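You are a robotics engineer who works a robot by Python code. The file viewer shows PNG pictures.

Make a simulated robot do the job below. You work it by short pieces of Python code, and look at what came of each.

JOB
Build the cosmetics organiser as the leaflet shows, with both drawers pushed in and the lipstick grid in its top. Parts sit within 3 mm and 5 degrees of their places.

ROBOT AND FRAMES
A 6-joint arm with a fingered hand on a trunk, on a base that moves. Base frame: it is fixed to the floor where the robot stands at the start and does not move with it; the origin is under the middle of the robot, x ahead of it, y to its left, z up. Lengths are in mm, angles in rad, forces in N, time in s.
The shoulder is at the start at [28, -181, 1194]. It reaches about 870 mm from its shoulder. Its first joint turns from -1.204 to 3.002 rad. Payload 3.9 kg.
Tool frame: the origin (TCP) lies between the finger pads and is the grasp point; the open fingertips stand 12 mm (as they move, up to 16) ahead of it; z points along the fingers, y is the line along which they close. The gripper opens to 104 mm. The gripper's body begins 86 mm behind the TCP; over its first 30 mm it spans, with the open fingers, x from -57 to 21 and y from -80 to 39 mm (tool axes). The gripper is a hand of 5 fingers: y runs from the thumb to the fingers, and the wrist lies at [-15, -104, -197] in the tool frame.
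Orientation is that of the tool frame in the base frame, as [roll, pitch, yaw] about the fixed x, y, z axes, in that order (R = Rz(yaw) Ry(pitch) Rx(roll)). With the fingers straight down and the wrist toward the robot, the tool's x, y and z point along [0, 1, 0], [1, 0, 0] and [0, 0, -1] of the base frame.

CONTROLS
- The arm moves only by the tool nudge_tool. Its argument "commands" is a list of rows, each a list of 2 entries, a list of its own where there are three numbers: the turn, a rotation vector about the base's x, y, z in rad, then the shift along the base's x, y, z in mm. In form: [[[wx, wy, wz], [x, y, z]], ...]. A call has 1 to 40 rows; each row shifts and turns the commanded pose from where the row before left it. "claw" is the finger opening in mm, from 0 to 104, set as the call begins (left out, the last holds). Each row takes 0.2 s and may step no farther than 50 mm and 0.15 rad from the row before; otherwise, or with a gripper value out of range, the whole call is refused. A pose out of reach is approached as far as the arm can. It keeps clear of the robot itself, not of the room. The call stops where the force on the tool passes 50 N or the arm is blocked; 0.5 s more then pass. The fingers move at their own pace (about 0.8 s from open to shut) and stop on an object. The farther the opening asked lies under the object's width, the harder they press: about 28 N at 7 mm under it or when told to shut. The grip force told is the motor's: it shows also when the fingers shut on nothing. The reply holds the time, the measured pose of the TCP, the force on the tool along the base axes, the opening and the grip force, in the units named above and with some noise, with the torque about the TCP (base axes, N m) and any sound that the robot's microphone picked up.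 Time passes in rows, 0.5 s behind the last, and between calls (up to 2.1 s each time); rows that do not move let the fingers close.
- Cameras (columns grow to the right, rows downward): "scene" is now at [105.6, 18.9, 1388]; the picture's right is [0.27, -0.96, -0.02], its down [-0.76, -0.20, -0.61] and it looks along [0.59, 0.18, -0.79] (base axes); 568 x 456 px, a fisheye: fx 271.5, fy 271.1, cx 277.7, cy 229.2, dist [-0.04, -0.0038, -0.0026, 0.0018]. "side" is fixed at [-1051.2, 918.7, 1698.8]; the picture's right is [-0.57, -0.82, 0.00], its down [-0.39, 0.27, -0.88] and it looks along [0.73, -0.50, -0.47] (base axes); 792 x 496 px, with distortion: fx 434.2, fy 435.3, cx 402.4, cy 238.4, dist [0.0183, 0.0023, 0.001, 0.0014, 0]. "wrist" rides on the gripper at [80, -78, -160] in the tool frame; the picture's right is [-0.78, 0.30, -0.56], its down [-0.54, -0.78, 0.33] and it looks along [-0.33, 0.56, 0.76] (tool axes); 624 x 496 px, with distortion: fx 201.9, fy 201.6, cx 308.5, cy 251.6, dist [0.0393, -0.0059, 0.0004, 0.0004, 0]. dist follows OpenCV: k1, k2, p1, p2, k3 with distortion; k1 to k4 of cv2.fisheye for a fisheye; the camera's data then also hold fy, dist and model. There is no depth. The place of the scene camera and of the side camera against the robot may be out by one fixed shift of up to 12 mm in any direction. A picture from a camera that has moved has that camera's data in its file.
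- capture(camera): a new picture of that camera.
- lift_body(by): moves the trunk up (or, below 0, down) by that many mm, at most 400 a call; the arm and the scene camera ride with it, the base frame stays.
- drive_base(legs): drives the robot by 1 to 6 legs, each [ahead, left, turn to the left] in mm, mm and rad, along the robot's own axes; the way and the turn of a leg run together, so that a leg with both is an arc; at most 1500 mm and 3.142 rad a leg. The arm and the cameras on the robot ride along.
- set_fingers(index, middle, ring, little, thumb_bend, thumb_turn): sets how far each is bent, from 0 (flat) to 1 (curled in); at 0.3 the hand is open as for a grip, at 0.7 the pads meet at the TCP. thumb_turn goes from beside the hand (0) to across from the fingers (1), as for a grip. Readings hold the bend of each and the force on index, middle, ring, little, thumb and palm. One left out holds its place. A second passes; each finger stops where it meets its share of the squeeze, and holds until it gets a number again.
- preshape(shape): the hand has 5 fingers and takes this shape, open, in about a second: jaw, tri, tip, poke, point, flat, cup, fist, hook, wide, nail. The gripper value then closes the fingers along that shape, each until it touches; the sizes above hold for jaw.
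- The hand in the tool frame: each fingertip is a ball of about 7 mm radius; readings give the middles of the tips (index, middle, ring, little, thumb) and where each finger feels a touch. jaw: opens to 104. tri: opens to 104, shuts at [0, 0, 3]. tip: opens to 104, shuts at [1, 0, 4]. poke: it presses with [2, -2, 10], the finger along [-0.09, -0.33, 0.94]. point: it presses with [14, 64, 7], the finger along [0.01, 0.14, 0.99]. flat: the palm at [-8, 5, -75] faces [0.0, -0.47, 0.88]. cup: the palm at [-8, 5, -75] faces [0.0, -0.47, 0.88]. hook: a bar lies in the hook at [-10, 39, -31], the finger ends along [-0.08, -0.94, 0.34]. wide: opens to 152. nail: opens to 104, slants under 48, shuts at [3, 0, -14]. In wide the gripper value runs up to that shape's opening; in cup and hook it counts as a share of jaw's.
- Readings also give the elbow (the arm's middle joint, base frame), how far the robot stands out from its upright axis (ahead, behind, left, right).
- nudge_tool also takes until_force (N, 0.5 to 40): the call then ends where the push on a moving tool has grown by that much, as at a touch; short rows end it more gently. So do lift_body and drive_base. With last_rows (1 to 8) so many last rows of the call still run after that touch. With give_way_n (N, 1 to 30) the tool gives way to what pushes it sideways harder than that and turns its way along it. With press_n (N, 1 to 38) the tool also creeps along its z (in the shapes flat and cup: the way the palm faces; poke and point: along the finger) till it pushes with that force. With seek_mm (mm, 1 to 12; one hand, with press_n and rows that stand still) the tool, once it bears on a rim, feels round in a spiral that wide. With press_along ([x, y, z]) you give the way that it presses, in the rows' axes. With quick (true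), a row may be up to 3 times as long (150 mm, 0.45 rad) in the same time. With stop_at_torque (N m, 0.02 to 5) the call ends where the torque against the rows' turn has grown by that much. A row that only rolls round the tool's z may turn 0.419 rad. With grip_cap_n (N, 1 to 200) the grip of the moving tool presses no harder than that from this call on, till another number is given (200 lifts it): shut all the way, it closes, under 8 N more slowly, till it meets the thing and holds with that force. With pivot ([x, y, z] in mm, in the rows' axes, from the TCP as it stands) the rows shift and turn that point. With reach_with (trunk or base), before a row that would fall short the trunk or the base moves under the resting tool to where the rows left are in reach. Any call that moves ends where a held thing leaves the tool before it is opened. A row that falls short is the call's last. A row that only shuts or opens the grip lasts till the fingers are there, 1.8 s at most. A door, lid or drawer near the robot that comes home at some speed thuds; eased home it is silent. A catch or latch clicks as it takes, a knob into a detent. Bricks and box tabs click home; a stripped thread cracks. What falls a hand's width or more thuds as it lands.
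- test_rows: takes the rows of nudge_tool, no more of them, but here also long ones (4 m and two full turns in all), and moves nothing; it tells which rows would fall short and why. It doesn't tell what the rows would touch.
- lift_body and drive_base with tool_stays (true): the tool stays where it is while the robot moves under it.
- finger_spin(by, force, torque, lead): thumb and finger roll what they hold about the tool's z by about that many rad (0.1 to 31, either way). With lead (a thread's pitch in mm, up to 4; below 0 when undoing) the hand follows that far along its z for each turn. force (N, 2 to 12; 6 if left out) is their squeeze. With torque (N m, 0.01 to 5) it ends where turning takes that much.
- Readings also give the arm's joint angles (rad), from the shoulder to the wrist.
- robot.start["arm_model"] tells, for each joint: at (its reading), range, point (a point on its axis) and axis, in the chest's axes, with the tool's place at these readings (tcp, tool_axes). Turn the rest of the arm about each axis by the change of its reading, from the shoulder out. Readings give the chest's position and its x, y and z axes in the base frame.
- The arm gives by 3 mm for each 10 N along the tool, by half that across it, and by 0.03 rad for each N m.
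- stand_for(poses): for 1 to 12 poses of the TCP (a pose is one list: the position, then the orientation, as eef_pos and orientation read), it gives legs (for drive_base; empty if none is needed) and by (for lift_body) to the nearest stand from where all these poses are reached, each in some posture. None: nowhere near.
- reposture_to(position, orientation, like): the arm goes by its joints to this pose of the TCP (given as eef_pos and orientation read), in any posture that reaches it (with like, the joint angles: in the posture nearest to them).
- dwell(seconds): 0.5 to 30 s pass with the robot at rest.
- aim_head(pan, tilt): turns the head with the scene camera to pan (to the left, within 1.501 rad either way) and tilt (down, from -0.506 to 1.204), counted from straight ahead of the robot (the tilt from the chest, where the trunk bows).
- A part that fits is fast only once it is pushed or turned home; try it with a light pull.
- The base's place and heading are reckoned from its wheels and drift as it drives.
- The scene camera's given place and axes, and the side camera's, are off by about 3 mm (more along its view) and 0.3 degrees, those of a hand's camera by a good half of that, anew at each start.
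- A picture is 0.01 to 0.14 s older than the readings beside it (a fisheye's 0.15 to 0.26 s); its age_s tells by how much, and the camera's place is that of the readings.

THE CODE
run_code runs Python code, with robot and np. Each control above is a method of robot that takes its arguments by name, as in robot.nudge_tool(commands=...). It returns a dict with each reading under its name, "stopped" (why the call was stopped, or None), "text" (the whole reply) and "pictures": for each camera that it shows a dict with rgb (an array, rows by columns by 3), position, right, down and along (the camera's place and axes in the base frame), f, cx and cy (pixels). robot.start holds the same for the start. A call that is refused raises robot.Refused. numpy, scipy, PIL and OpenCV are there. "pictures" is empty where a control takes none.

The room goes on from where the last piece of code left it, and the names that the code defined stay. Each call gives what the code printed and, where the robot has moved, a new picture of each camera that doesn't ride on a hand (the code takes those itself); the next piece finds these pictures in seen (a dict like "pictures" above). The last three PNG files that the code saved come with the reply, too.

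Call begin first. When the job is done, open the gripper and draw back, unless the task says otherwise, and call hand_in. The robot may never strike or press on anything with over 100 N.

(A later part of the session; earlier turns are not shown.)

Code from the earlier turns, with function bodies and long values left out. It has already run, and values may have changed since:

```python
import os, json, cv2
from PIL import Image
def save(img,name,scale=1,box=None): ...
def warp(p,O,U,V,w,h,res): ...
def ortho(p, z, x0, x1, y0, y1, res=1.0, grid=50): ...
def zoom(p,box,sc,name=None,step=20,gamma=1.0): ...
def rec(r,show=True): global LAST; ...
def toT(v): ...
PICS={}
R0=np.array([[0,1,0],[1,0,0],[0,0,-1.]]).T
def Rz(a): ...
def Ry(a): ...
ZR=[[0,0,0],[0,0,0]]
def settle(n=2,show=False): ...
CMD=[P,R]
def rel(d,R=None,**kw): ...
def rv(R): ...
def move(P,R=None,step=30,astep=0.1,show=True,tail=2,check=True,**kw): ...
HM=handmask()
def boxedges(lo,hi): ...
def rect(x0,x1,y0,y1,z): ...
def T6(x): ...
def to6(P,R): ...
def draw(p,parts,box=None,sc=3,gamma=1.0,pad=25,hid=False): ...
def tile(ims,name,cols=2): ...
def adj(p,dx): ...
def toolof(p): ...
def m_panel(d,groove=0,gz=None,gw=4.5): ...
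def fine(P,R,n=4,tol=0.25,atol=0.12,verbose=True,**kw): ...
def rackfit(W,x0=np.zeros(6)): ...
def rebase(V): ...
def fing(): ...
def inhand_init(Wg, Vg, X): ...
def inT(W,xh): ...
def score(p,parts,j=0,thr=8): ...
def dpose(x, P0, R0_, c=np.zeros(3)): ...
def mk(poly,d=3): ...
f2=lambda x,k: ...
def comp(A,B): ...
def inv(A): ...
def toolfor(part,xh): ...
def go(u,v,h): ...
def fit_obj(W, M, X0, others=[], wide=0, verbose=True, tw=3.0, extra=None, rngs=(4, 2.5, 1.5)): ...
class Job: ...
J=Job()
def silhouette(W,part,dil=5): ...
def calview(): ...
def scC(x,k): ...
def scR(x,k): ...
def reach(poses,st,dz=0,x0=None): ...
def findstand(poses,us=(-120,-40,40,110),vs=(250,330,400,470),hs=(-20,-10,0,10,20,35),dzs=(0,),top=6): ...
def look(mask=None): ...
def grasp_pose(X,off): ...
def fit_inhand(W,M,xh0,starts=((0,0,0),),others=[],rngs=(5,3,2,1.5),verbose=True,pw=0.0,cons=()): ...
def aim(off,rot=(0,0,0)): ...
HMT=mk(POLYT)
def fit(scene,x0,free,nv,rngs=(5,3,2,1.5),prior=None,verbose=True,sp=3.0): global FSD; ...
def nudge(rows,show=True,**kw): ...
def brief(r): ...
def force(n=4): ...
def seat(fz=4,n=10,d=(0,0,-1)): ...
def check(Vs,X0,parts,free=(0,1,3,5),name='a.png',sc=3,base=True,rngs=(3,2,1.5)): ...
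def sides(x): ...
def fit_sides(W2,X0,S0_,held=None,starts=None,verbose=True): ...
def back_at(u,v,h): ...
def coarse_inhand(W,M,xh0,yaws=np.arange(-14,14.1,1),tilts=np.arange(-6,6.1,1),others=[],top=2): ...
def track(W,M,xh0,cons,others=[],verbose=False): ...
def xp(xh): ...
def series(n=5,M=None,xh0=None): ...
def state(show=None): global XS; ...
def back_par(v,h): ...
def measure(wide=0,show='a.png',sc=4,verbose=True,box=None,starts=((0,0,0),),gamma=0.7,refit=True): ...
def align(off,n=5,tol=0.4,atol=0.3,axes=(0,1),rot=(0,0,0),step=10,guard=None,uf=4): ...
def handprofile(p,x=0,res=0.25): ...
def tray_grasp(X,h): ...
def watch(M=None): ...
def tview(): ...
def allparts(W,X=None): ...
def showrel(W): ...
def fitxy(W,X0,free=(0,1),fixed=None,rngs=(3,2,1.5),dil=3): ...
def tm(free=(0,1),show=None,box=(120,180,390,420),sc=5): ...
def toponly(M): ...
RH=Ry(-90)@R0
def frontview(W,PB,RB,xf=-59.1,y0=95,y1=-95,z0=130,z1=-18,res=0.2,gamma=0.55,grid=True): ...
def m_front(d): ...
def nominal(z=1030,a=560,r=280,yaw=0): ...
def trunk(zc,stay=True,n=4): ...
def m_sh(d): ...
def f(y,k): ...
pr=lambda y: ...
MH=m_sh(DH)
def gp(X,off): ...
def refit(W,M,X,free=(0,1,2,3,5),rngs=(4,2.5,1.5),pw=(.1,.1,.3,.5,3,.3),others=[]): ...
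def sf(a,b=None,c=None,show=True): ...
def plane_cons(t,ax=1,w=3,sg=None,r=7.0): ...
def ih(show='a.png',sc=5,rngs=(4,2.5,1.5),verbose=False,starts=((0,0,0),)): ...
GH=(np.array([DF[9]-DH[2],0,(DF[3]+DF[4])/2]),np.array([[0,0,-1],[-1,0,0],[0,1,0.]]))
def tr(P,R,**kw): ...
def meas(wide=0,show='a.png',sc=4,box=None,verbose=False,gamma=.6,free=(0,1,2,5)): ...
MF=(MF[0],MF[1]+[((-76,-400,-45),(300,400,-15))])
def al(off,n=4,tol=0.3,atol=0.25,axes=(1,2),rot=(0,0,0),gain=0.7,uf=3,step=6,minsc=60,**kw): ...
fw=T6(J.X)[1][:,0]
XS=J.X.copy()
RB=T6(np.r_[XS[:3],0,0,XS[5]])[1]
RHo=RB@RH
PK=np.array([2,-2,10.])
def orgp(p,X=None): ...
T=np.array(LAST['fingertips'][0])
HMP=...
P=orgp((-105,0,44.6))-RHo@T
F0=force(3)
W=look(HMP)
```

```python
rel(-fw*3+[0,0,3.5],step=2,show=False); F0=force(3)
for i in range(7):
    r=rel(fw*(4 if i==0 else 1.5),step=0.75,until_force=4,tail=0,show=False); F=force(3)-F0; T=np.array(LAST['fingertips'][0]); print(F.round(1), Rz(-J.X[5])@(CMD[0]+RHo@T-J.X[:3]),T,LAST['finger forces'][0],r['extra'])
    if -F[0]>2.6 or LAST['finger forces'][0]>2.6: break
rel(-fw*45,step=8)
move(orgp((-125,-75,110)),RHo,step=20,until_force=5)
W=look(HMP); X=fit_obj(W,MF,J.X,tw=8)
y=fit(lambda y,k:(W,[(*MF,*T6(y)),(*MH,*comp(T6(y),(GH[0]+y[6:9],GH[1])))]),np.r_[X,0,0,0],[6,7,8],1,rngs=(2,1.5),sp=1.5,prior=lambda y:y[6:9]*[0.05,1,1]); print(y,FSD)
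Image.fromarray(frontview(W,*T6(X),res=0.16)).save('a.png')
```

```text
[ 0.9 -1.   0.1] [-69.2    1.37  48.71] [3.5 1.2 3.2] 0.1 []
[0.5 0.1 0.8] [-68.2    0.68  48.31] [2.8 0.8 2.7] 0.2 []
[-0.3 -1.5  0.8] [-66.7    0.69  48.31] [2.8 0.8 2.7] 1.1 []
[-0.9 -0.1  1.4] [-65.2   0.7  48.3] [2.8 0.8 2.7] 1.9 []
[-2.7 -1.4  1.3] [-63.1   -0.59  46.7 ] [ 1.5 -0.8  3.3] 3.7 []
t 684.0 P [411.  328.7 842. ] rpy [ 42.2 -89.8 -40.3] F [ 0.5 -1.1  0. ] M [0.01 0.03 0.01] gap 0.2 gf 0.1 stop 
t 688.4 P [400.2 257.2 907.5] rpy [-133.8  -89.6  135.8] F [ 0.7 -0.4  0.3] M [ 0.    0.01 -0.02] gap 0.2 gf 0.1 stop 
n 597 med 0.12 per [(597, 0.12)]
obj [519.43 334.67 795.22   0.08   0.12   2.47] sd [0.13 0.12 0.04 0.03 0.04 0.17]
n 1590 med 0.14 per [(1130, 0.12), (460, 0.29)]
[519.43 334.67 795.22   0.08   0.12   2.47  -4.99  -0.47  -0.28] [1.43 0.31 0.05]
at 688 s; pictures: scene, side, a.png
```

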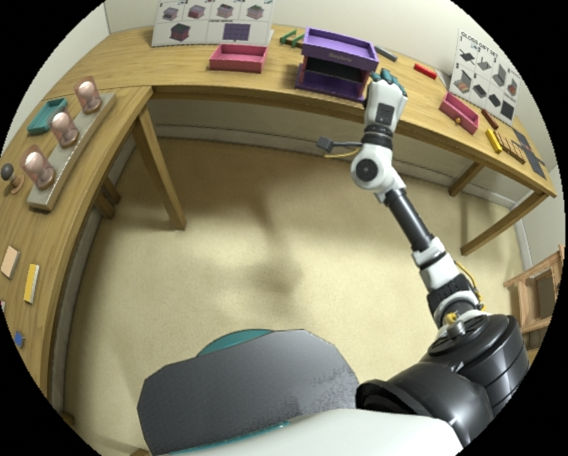

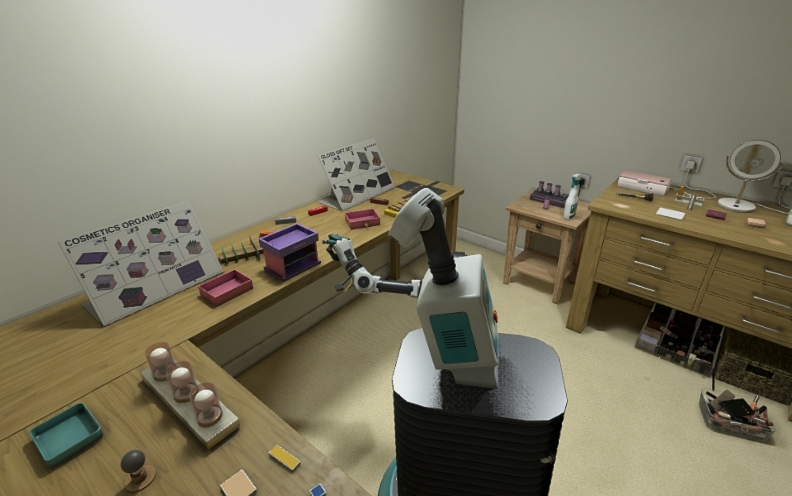

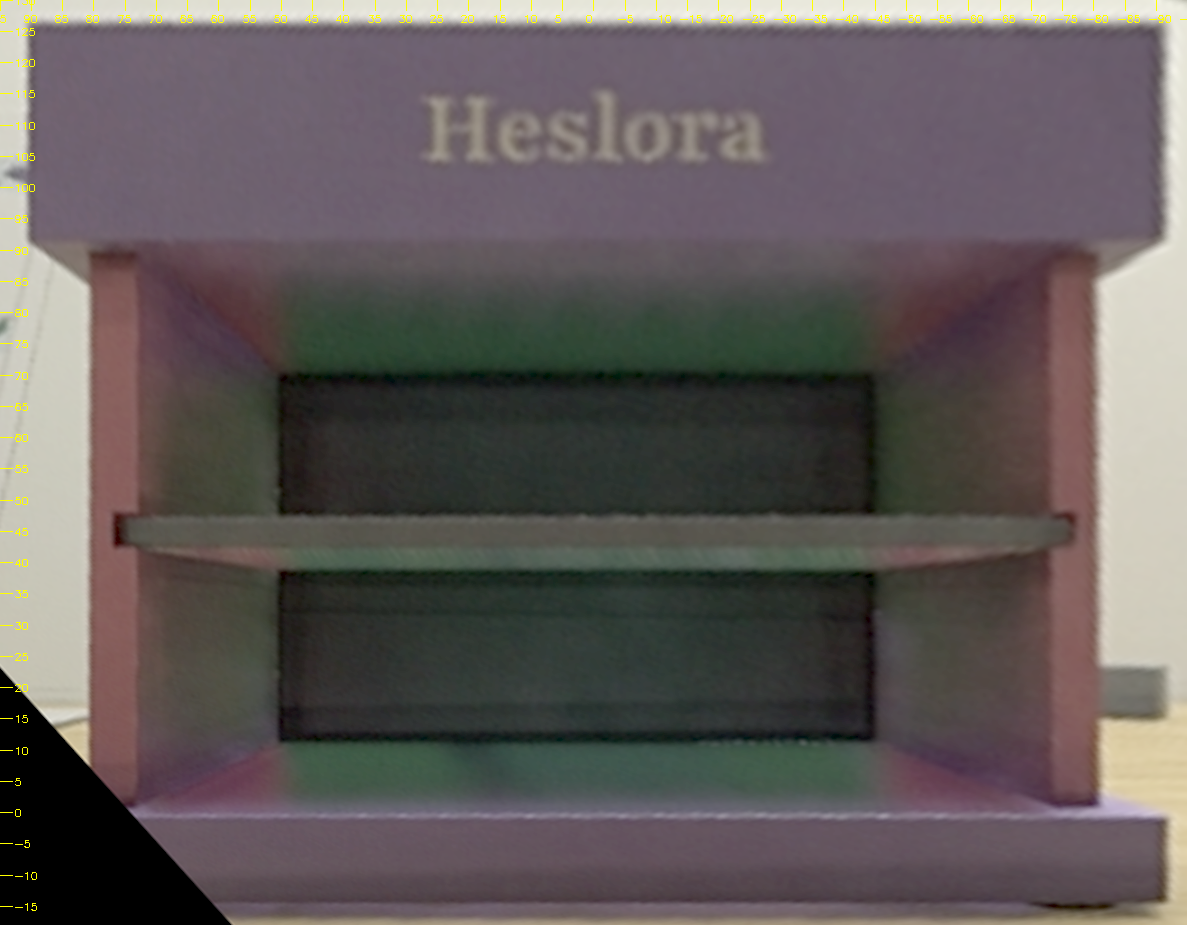

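```python
XS=J.X.copy()
move([310,290,940],Ry(-60)@R0)
rec(robot.preshape(shape='tri'),False); nudge([ZR]*3,claw=30,show=False)
trunk(1200)
move(*nominal(1030))
trunk(1290)
poses=[(np.array([575,-134,800.]),Rz(-30)@R0),(np.array([575,-134,1000.]),Rz(-30)@Ry(-15)@R0),(np.array([660,-200,900.]),Rz(-30)@R0)]
res=findstand(poses,us=(-80,-20,40),vs=(0,80,160),hs=(-10,0,10,20),top=8)
```

```text
t 690.3 P [312.3 290.6 939.1] rpy [  0.5 -60.1  -0.7] F [ 0.1 -0.4 -0.1] M [ 0.02 -0.03  0.03] gap 0.2 gf 0.0 stop 
chest [-341.  312. 1210.] None []
t 699.6 P [ 291.4  391.2 1031.5] rpy [ 0.  -0.  32.8] F [-0.2 -0.4 -0.2] M [ 0.    0.01 -0.05] gap 29.6 gf 0.0 stop 
chest [-350.  307. 1290.] None []
(40, 160, 10, 0, np.float64(0.49), 101, array([ 0.14,  0.24,  1.53, -0.19, -1.16,  0.76]), array([168., -83., 976.]))
(-20, 80, 20, 0, np.float64(0.47), 112, array([ 0.21,  0.24,  1.42, -0.26, -1.2 ,  0.92]), array([ 170., -131.,  982.]))
(-20, 160, 10, 0, np.float64(0.59), 90, array([ 0.34,  0.22,  1.26, -0.21, -1.09,  0.73]), array([169., -66., 995.]))
(-20, 160, 20, 0, np.float64(0.52), 80, array([ 0.14,  0.44,  1.42, -0.07, -1.14,  0.93]), array([ 167., -117.,  998.]))
(40, 80, 20, 0, np.float64(0.4), 93, array([ 0.02,  0.23,  1.65, -0.28, -1.26,  0.95]), array([ 174., -148.,  969.]))
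(-80, 0, 20, 0, np.float64(0.44), 79, array([ 0.48,  0.09,  1.05, -0.44, -1.11,  0.97]), array([ 172., -134., 1011.]))
(-20, 80, 10, 0, np.float64(0.38), 102, array([ 0.37,  0.04,  1.25, -0.4 , -1.12,  0.78]), array([169., -88., 991.]))
(40, 160, 0, 0, np.float64(0.37), 113, array([ 0.29,  0.03,  1.37, -0.31, -1.1 ,  0.59]), array([174., -35., 981.]))
at 702 s; pictures: scene, side
```

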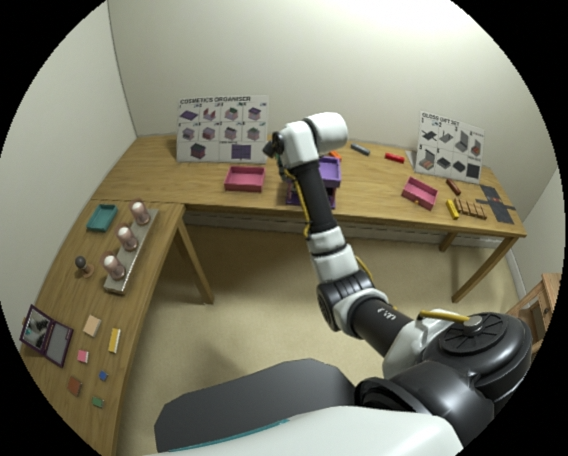

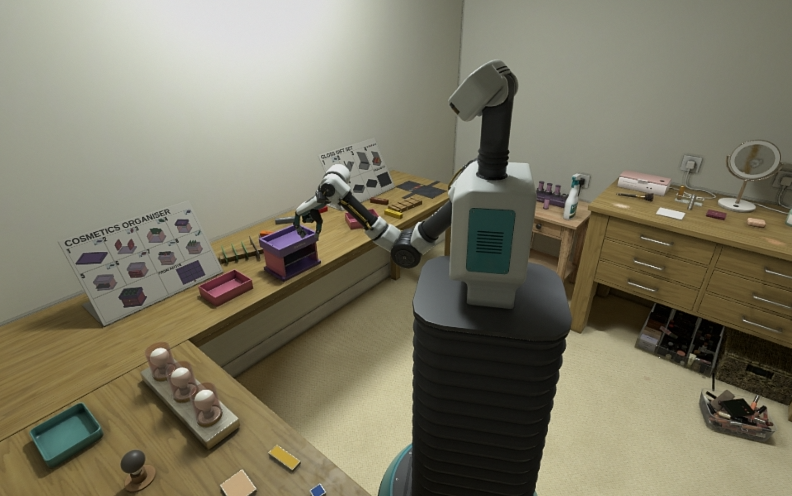

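```python
go(-20,140,12)
RD=Rz(-30)@R0
move([590,-150,1000],RD,show=False); move([575,-140,900],RD,until_force=5,tail=3)
W=look(HM); PICS['d0']=W
save(np.hstack([zoom(W,(100,140,400,420),3,gamma=.8),cv2.resize(ortho(W,822,490,740,-290,-30,res=0.31),(840,840))]),'a.png')
```

```text
t 705.1 P [ 591.8   -2.1 1030.9] rpy [-0.  -0.  13.1] F [ 0.5 -0.1 -0.6] M [ 0.02  0.   -0.02] gap 29.6 gf 0.0 stop 
base [-16.3 139.8  12.8]
t 712.7 P [ 574.1 -138.5  899.8] rpy [  0.3   0.1 -29.8] F [0.4 0.3 0.7] M [-0.01 -0.03 -0.03] gap 29.6 gf 0.1 stop
at 713 s; pictures: scene, side, a.png
```

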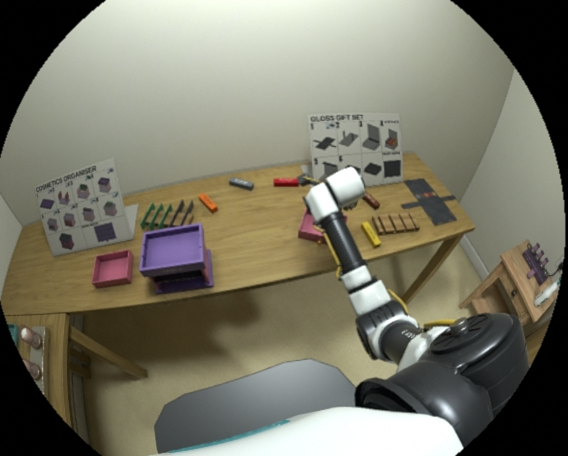

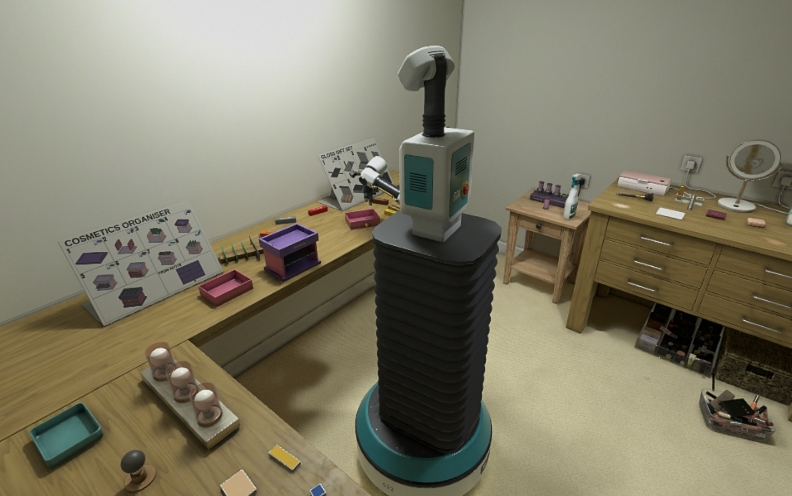

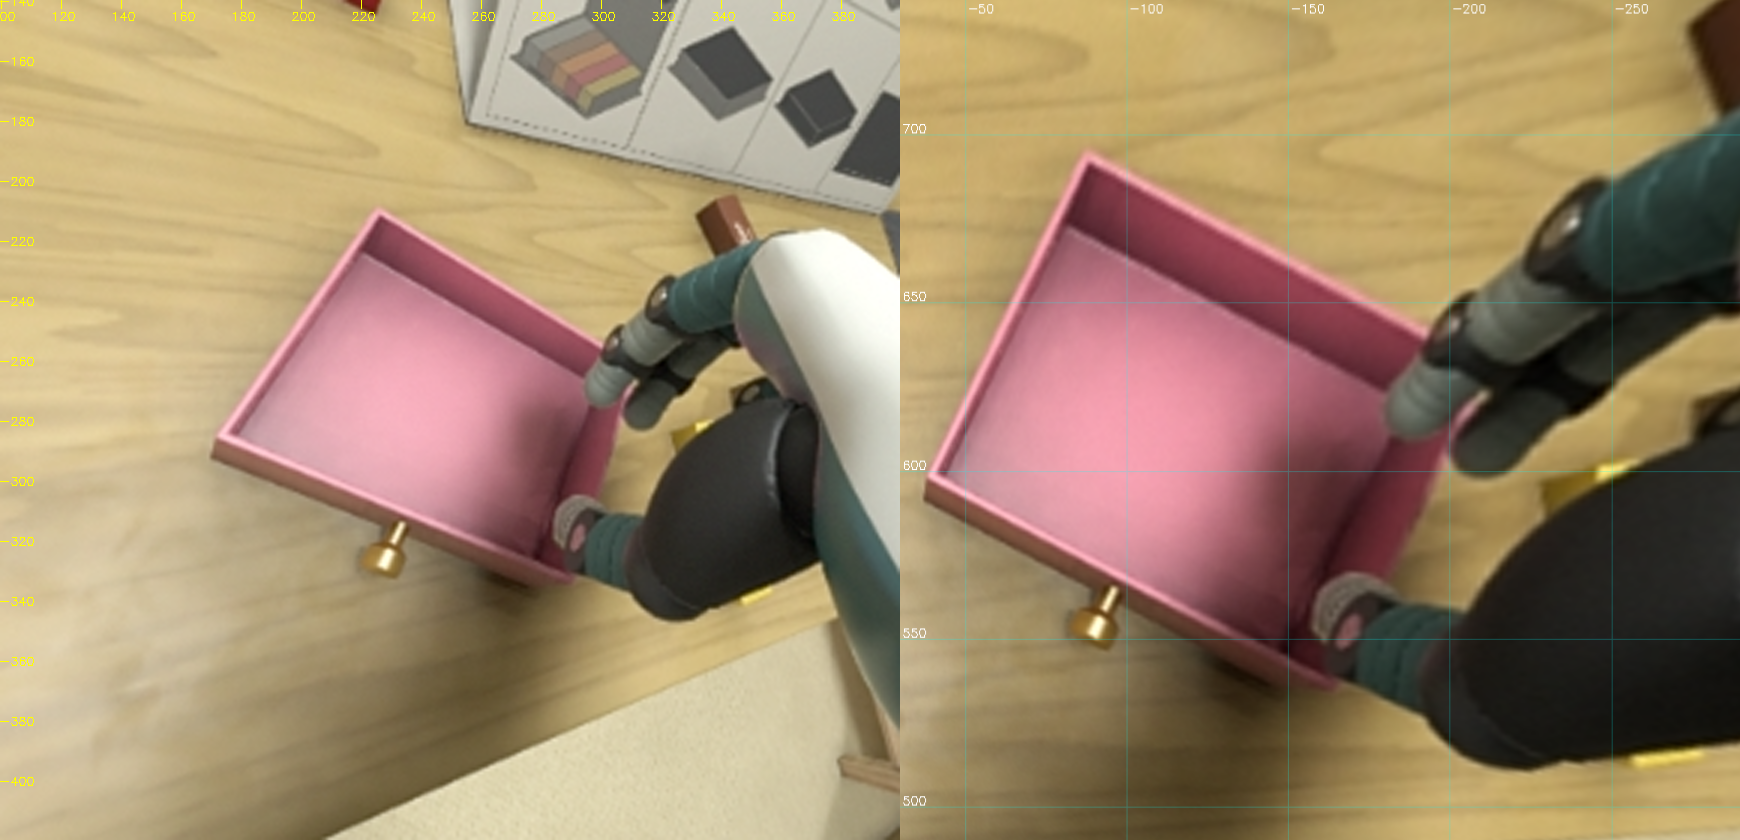

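```python
def m_dr(d,inner=True):
    D,Wd,H,t,tf,fl=d[:6]
    E=boxedges((0,-Wd/2,0),(D,Wd/2,H))+rect(tf,D-t,-Wd/2+t,Wd/2-t,H)
    if inner: E+=rect(tf,D-t,-Wd/2+t,Wd/2-t,fl)
    Bx=[((0,-Wd/2,0),(D,Wd/2,fl)),((0,-Wd/2,0),(tf,Wd/2,H)),((D-t,-Wd/2,0),(D,Wd/2,H)),((0,-Wd/2,0),(D,-Wd/2+t,H)),((0,Wd/2-t,0),(D,Wd/2,H)),((-22,-8,H/2-8),(-10,8,H/2+8)),((-11,-4,H/2-4),(0,4,H/2+4))]
    return E,Bx
DD=np.array([109,143,40,3,3,3.]); XD=np.array([566,-101.5,782,0,0,-27.])
Vs=[W]
def dp(X,off,R=None):
    Rr=Rz(X[5]); return X[:3]+Rr@np.array(off,float),Rr@(R0 if R is None else R)
for off,R in (((60,-110,85),R0),((-30,-70,75),Ry(-25)@R0),((20,-40,80),Rz(-15)@R0)):
    move(*dp(XD,off,R),until_force=5,show=False,tail=3); Vs.append(look(HM))
PICS['dv']=Vs
def f(y,k): return adj(Vs[k],y[12+6*k:18+6*k]),[(*m_dr(y[6:12]),*T6(y))]
y=np.r_[XD,DD,np.zeros(24)]
pr=lambda y:np.r_[(y[12:].reshape(-1,6)*[.6,.6,.6,6,6,6]).ravel(),y[3:5]*8,(y[6:12]-DD)*0.2,(y[2]-781.7)*1]
y=fit(f,y,[0,1,2,5]+[12+6*k+j for k in range(4) for j in range(3)],4,rngs=(5,3,2),prior=pr,sp=1.5)
y=fit(f,y,range(len(y)),4,rngs=(3,2,1.5,1.5),prior=pr,sp=1.5)
print(y[:12],FSD[:12]); print(y[12:].reshape(-1,6))
tile([draw(*f(y,k),sc=3,gamma=.8,pad=25) for k in range(4)],'a.png',2)
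```

```text
n 3481 med 0.24 per [(776, 0.17), (1018, 0.53), (939, 0.19), (748, 0.21)]
n 3518 med 0.15 per [(784, 0.12), (1024, 0.16), (946, 0.2), (764, 0.14)]
[ 566.14 -101.37  781.55   -0.09    0.13  -26.84  109.91  142.1    39.24    2.63    2.21    3.  ] [0.56 0.56 0.56 0.06 0.06 0.06 0.34 0.43 0.19 0.05 0.07 0.21]
[[-0.01  0.21  0.54 -0.01  0.05 -0.06]
 [-0.58  0.03  0.76 -0.1  -0.07 -0.05]
 [ 0.41 -0.96 -0.96 -0.04 -0.01  0.  ]
 [ 0.61  0.06 -0.25 -0.09  0.04 -0.06]]
at 726 s; pictures: scene, side, a.png
```

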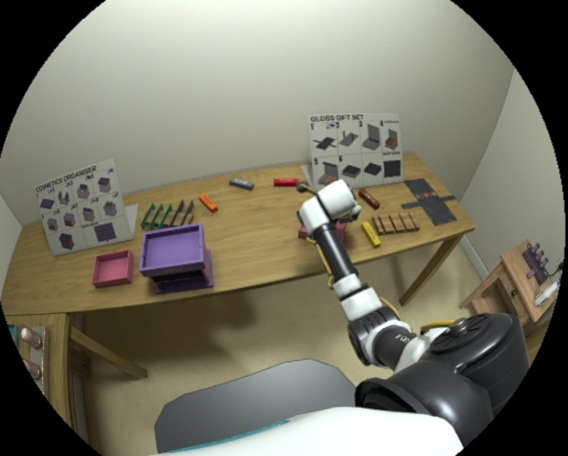

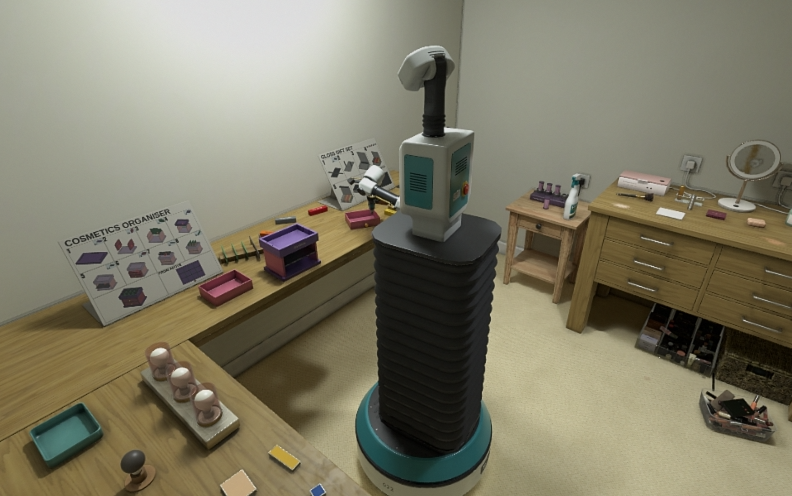

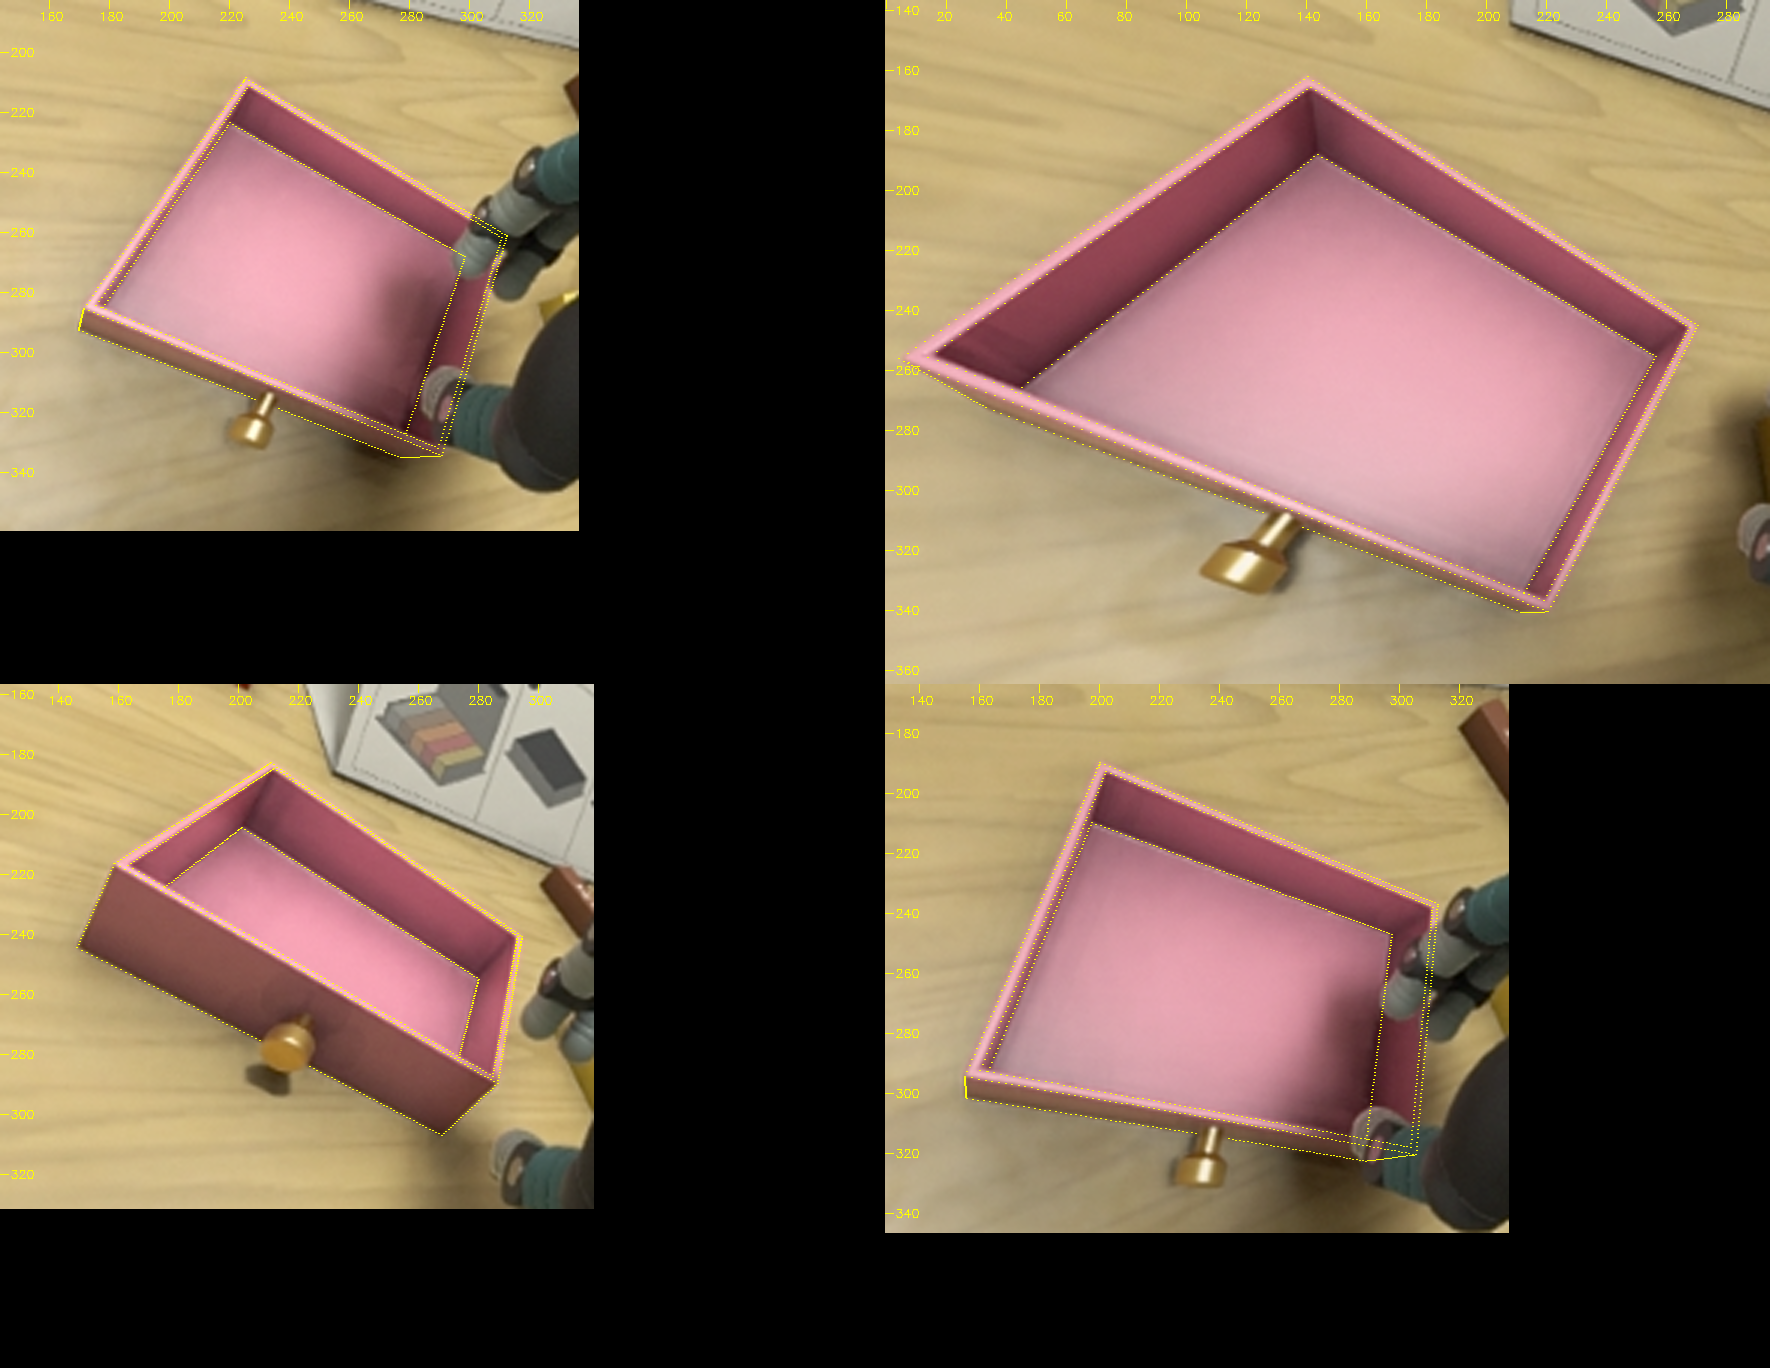

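```python
DD=y[6:12].copy(); DD[4]=2.5; MD=m_dr(DD); XD=y[:6].copy(); XD[3:5]=0
rec(robot.preshape(shape='tip'),False); nudge([ZR]*5,claw=22,show=False); fing()
RP=Ry(-6)@R0
move(*dp(XD,(-3,17,65),RP),until_force=5,tail=3)
W=look(HM); X1=refit(W,MD,XD,free=(0,1,2,5))
Image.fromarray(draw(W,[(*MD,*T6(X1))],sc=4,gamma=.8,pad=45)).save('a.png')
```

```text
tips [[-0.1, 18.3, 4.1], [-9.3, -2.9, -46.9], [-24.2, -7.2, -54.5], [-35.8, -8.3, -61.7], [0.3, -18.7, 2.6]] ff [0.0, 0.0, 0.0, 0.1, 0.0, 0.0] bend [0.61, 0.93, 0.95, 0.96, 0.61, 1.0]
t 732.6 P [568.6 -85.9 845.5] rpy [ -0.1  -6.3 -26.7] F [ 0.6 -0.6 -1.6] M [-0.03  0.01 -0.01] gap 21.7 gf 0.1 stop 
n 506 med 0.12 per [(506, 0.12)]
refit [566.67 -99.64 781.89   0.     0.   -26.83] score 212
at 733 s; pictures: scene, side, a.png
```

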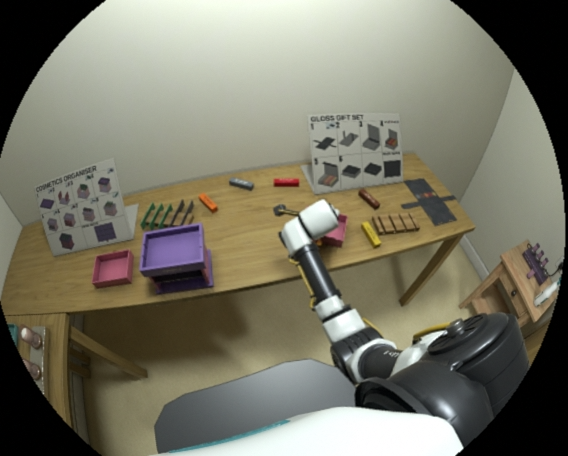

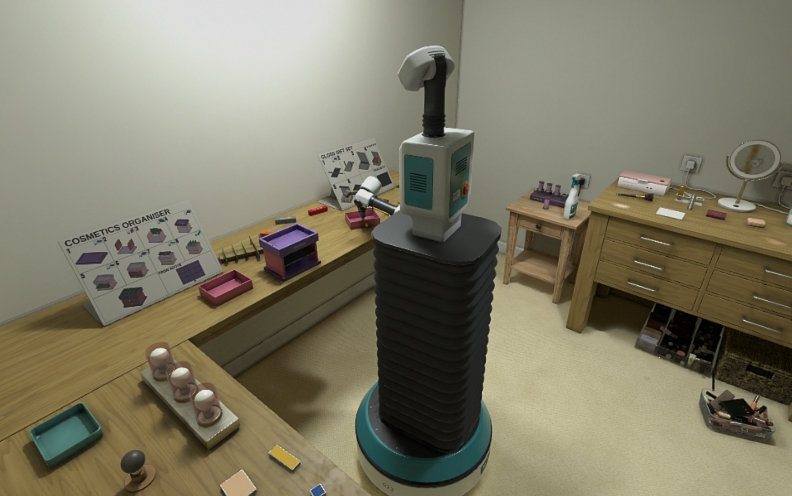

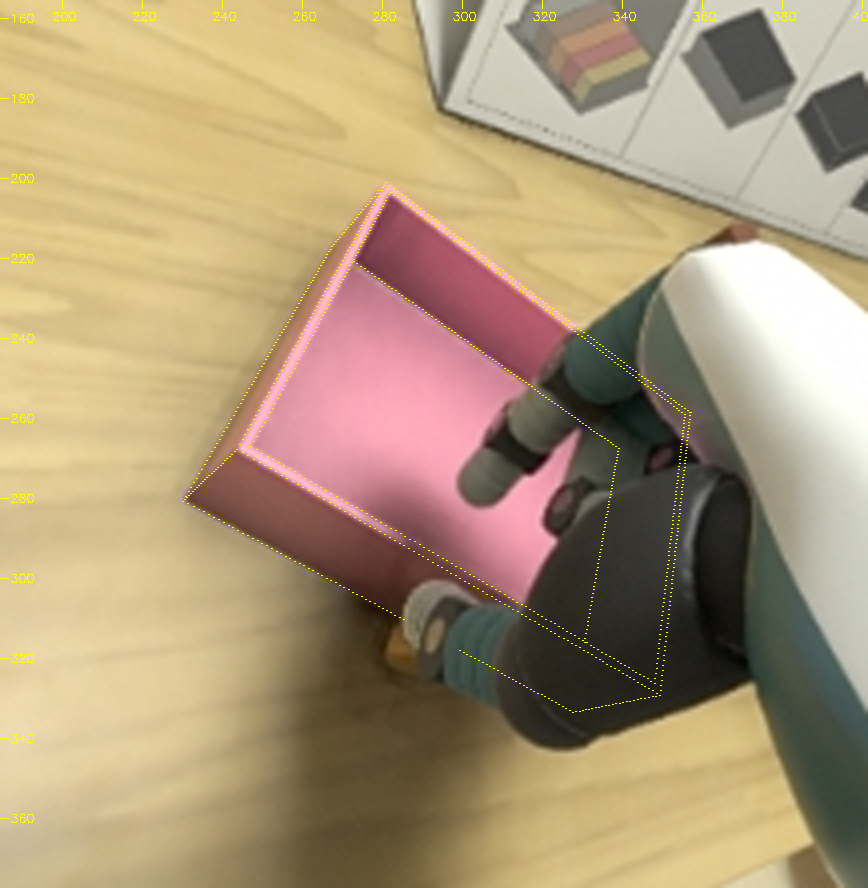

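```python
XD=(XD+X1)/2
r=move(*dp(XD,(0.9,17.5,29),RP),step=5,until_force=3,tail=2)
if not r['stopped']:
    nudge([ZR]*6,claw=0); fing()
    J.M=MD; J.mask=HMT; J.cons=[]
    W=look(HMT); J.xh=to6(*comp(inv(toolof(W)),T6(XD)))
    def dcons():
        T=np.array(LAST['fingertips']); return [((T[0]+T[4])/2,0,1.25,2)]
    J.cons=dcons(); W=ih(show=None)
    rel((0,0,15),step=3); J.cons=dcons(); W=ih(starts=[(a,b,0) for a in (-6,0,6) for b in (-4,0,4)])
    print('drawer',to6(*inT(W,J.xh)))
    for i in range(3):
        settle(4); J.cons=dcons(); W=ih(sc=4); print([LAST['fingertips'][i] for i in (0,4)],toT(LAST['force']))
```

```text
t 735.2 P [575.3 -85.2 809.8] rpy [  0.   -6.3 -26.7] F [-0.5 -0.3 -0.8] M [-0.03  0.01 -0.01] gap 21.7 gf 0.0 stop 
t 737.6 P [575.3 -85.2 809.7] rpy [ -0.   -6.4 -26.7] F [-0.1 -0.9  0.5] M [-0.02 -0.02  0.01] gap 0.1 gf 28.1 stop 
tips [[1.9, 4.0, 3.9], [-8.9, -1.9, -57.4], [-25.1, -6.7, -64.1], [-36.9, -7.4, -69.3], [-0.3, -7.1, 2.4]] ff [25.5, 0.1, 0.0, 0.0, 25.6, 0.0] bend [0.7, 1.0, 1.0, 1.0, 0.69, 1.0]
t 737.6 xh [-17.01  -5.52  26.67 178.44  -7.71  88.85] sc 106 ff [25.5, 0.1, 0.0, 0.0, 25.6, 0.0]
t 739.1 P [574.6 -85.8 825.7] rpy [ -0.1  -6.3 -26.8] F [ 0.5  0.2 -1.1] M [-0.03  0.04 -0.03] gap 0.1 gf 27.8 stop 
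t 739.1 xh [-20.97  -6.66  26.77 173.87 -14.05  86.5 ] sc 70 ff [25.4, 0.0, 0.1, 0.1, 25.2, 0.1]
drawer [ 562.27 -102.35  798.43   -6.61    7.91  -23.45]
t 740.0 xh [-21.34  -6.41  26.39 174.04 -14.    84.13] sc 92 ff [25.5, 0.0, 0.0, 0.0, 25.4, 0.0]
[[1.9, 4.0, 3.9], [-1.2, -6.6, 1.5]] [-0.29 -0.64 -0.3 ]
t 740.9 xh [-19.53  -6.27  27.56 177.35 -14.15  82.06] sc 105 ff [25.8, 0.1, 0.1, 0.0, 25.6, 0.0]
[[1.9, 4.0, 3.9], [-1.2, -6.6, 1.5]] [ 0.6 -0.8 -1.1]
t 741.8 xh [ -16.93   -6.01   28.64 -178.72  -14.17   79.28] sc 209 ff [25.9, 0.0, 0.0, 0.0, 25.9, 0.0]
[[1.9, 4.0, 3.9], [-1.2, -6.6, 1.5]] [-0.25 -0.14 -1.1 ]
at 742 s; pictures: scene, side, a.png
```

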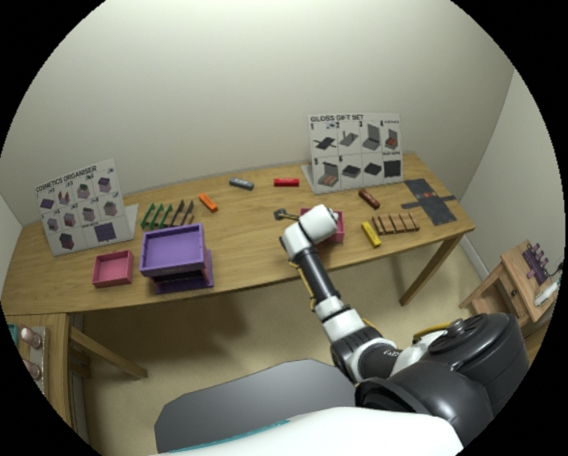

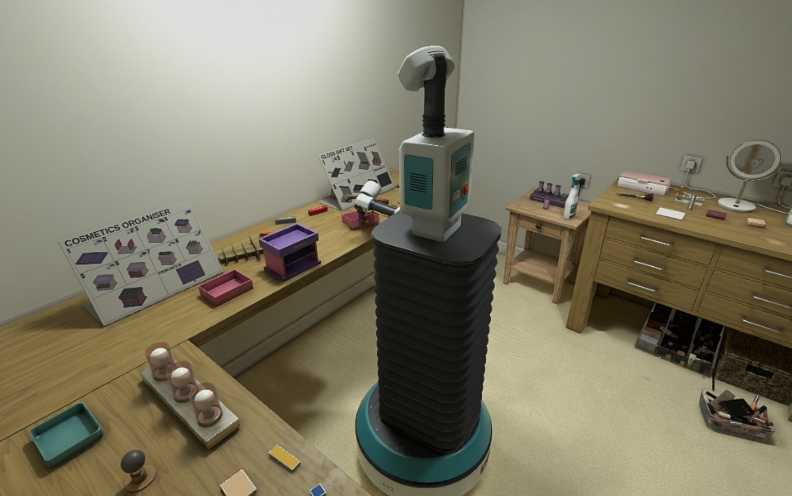

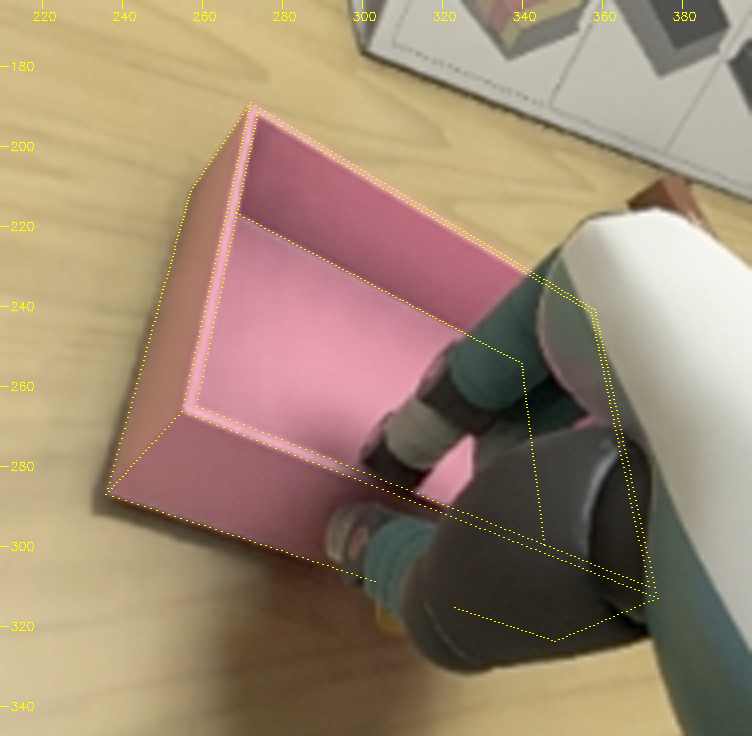

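```python
def ihr(n=4,**kw):
    # refit on one picture until the fit settles
    W=look(J.mask); J.W=W; J.cons=J.consf(); best=(-1,)
    for st in kw.get('starts',[(0,0,0)]):
        x=to6(*dpose(np.r_[0,0,0,st],*T6(J.xh)))
        for i in range(n):
            x2=fit_inhand(W,J.M,x,cons=J.cons,pw=np.ones(6)*.05,rngs=(5,3,2,1.5),verbose=False); dd=np.abs(np.degrees(rv(T6(x2)[1]@T6(x)[1].T))).max(); x=x2
            if dd<0.1: break
        sc=score(W,[(*J.M,*inT(W,x))])
        if sc>best[0]: best=(sc,x)
    J.sc,J.xh=best; X=to6(*inT(W,J.xh)); print('t',LAST['clock'],'xh',J.xh,'sc',round(J.sc),'part',X.round(1),'ff',LAST['finger forces'])
    if kw.get('show','a.png'): Image.fromarray(draw(W,[(*J.M,*inT(W,J.xh))],sc=4,gamma=.8,pad=25)).save(kw.get('show','a.png'))
    return X
J.consf=dcons
X=ihr()
P,R=toolfor(T6(np.r_[X[:2],781.7+25,0,0,X[5]]),J.xh); move(P,R,step=3,astep=0.03)
X=ihr(starts=[(0,0,0),(-4,0,0),(4,0,0)])
for i in range(2):
    settle(8); X=ihr(); print([LAST['fingertips'][i] for i in (0,4)],toT(LAST['force']))
```

```text
t 741.8 xh [ -16.92   -6.01   28.65 -178.71  -14.18   79.28] sc 209 part [564.9 -99.1 796.6   0.    8.1 -16.4] ff [25.9, 0.0, 0.0, 0.0, 25.9, 0.0]
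t 743.3 P [572.1 -83.5 836.9] rpy [  1.9 -13.9 -27.1] F [ 0.7 -0.6 -1.4] M [0.04 0.07 0.01] gap 0.1 gf 28.0 stop 
t 743.3 xh [ -16.23   -8.     29.48 -175.17  -19.45   77.06] sc 217 part [563.6 -97.4 805.3   3.5   5.6 -14.3] ff [27.2, 0.0, 0.1, 0.0, 27.0, 0.0]
t 745.0 xh [ -15.86   -8.12   29.47 -174.63  -19.51   77.22] sc 213 part [563.6 -97.  805.3   4.1   5.7 -14.4] ff [27.5, 0.0, 0.1, 0.0, 27.4, 0.0]
[[1.9, 4.0, 3.9], [-1.1, -6.2, 2.1]] [-1.35  0.71 -1.5 ]
t 746.7 xh [ -14.96   -8.95   29.35 -173.79  -19.58   78.18] sc 210 part [563.3 -95.8 805.3   5.1   5.8 -15.3] ff [27.5, 0.0, 0.0, 0.0, 27.5, 0.0]
[[1.9, 4.0, 3.9], [-0.2, -7.4, 2.1]] [ 0.48 -0.14 -1.3 ]
at 747 s; pictures: scene, side, a.png
```

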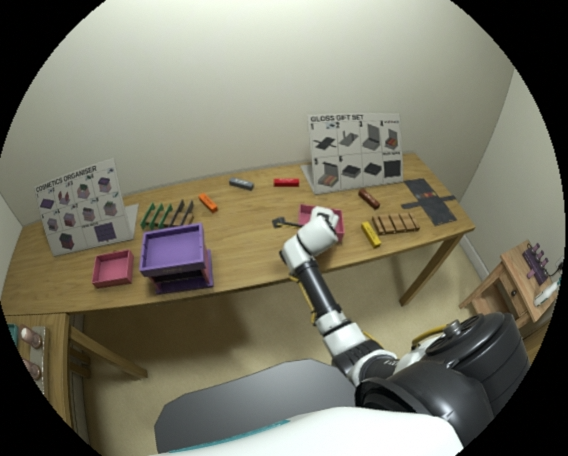

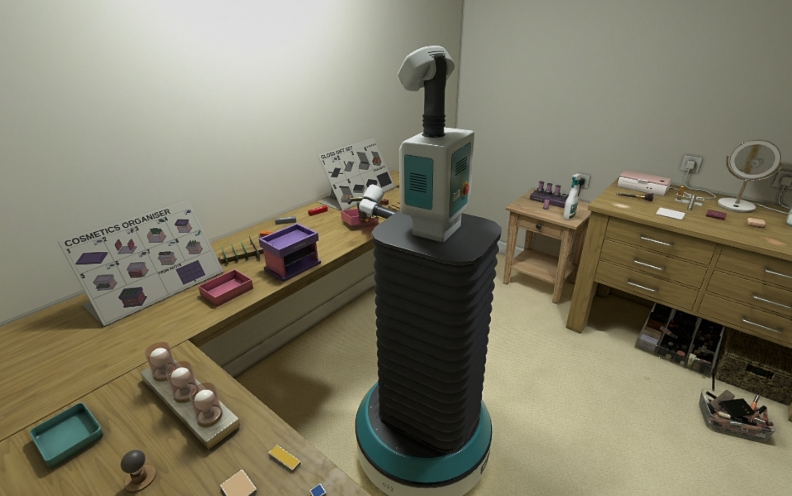

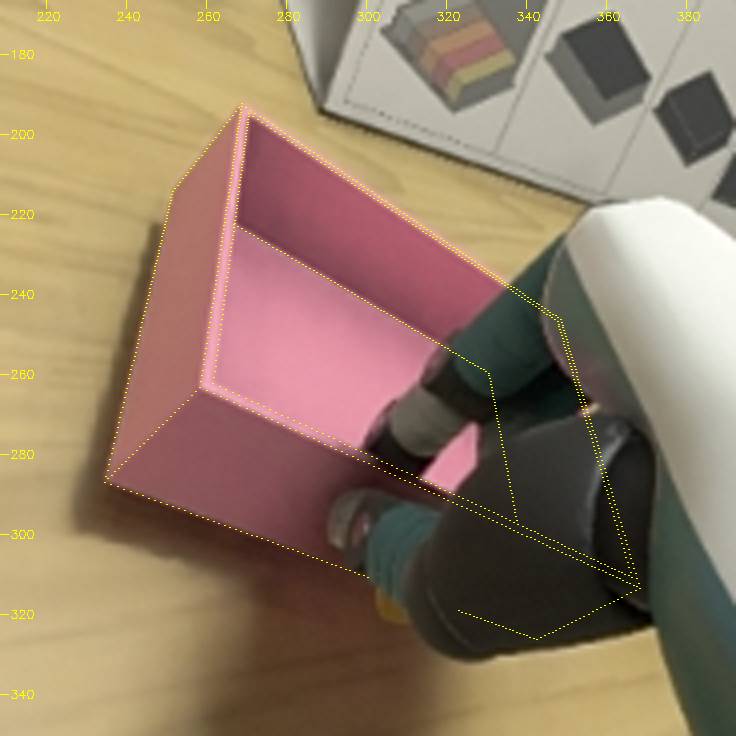

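```python
X=ihr(show=None)
P,R=toolfor(T6(np.r_[X[:2],781.7+10,0,0,X[5]]),J.xh); move(P,R,step=3,astep=0.03,until_force=4)
X=ihr(show=None)
P,R=toolfor(T6(np.r_[X[:2],781.7-0.5,0,0,X[5]]),J.xh); move(P,R,step=1.5,astep=0.03,until_force=3)
X=ihr(show=None); XD=np.r_[X[:2],781.7,0,0,X[5]]
nudge([ZR]*4,claw=18)
rel((0,0,35),step=5,until_force=4)
move(*dp(XD,(20,-70,80),R0),until_force=5,tail=3)
W=look(HM); XD=fit_obj(W,MD,XD,wide=8,tw=20); XD[3:5]=0
P_,R_=T6(XD)
im=warp(W,P_+R_@[15,25,DD[2]/2],-R_[:,1],-R_[:,0],500,500,0.1).copy()
for x_ in range(-30,15,5): i=int((15-x_)*10); cv2.line(im,(0,i),(500,i),(0,255,255),1); cv2.putText(im,str(x_),(2,i-2),0,0.4,(255,255,0),1)
for y_ in range(-20,25,5): j=int((25-y_)*10); cv2.line(im,(j,0),(j,500),(0,255,255),1)
V=adj(PICS['dv'][2],y[24:30]); P_,R_=T6(y[:6])
im2=warp(V,P_+R_@[-23,25,45],-R_[:,1],-R_[:,2],500,500,0.1).copy()
for z_ in range(0,45,5): i=int((45-z_)*10); cv2.line(im2,(0,i),(500,i),(0,255,255),1); cv2.putText(im2,str(z_),(2,i-2),0,0.4,(255,255,0),1)
for y_ in range(-20,25,5): j=int((25-y_)*10); cv2.line(im2,(j,0),(j,500),(0,255,255),1)
save(np.hstack([im,im2]),'a.png')
```

```text
t 746.7 xh [ -14.98   -8.95   29.34 -173.8   -19.6    78.17] sc 208 part [563.3 -95.9 805.3   5.1   5.8 -15.3] ff [27.5, 0.0, 0.0, 0.0, 27.5, 0.0]
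t 748.5 P [569.5 -80.  820.9] rpy [ -2.4 -20.6 -25.6] F [-0.2  0.2 -1.9] M [ 0.05  0.05 -0.03] gap 0.1 gf 28.1 stop 
t 748.5 xh [ -14.64   -9.35   29.54 -173.13  -19.65   78.76] sc 209 part [563.2 -95.6 791.4   0.6  -0.1 -15.7] ff [27.8, 0.1, 0.0, 0.0, 27.7, 0.1]
t 750.5 P [569.  -81.  810.8] rpy [ -2.9 -20.6 -25.3] F [ 0.2 -0.5 -0.8] M [0.01 0.08 0.  ] gap 0.1 gf 27.9 stop 
t 750.5 xh [ -14.69   -9.3    29.57 -173.13  -19.71   78.78] sc 199 part [563.4 -95.6 781.1   0.3  -0.1 -15.7] ff [27.8, 0.1, 0.1, 0.1, 27.7, 0.0]
t 752.5 P [569.1 -81.4 811.2] rpy [ -2.9 -20.7 -25.3] F [0.6 0.1 0.5] M [ 0.02 -0.02  0.  ] gap 18.7 gf 0.0 stop 
t 754.5 P [568.8 -80.  845.9] rpy [ -2.9 -20.7 -25.3] F [ 0.4 -0.2 -0.5] M [-0.02  0.05 -0.01] gap 18.7 gf 0.1 stop 
t 758.9 P [ 564.6 -170.4  860.6] rpy [ -0.2   0.  -15.8] F [-0.1 -0.3  0.3] M [-0.03 -0.03  0.  ] gap 18.7 gf 0.1 stop 
n 449 med 0.14 per [(449, 0.14)]
obj [561.62 -96.6  781.02  -0.     0.   -14.82] sd [0.1  0.1  0.19 0.03 0.03 0.07]
at 759 s; pictures: scene, side, a.png
```

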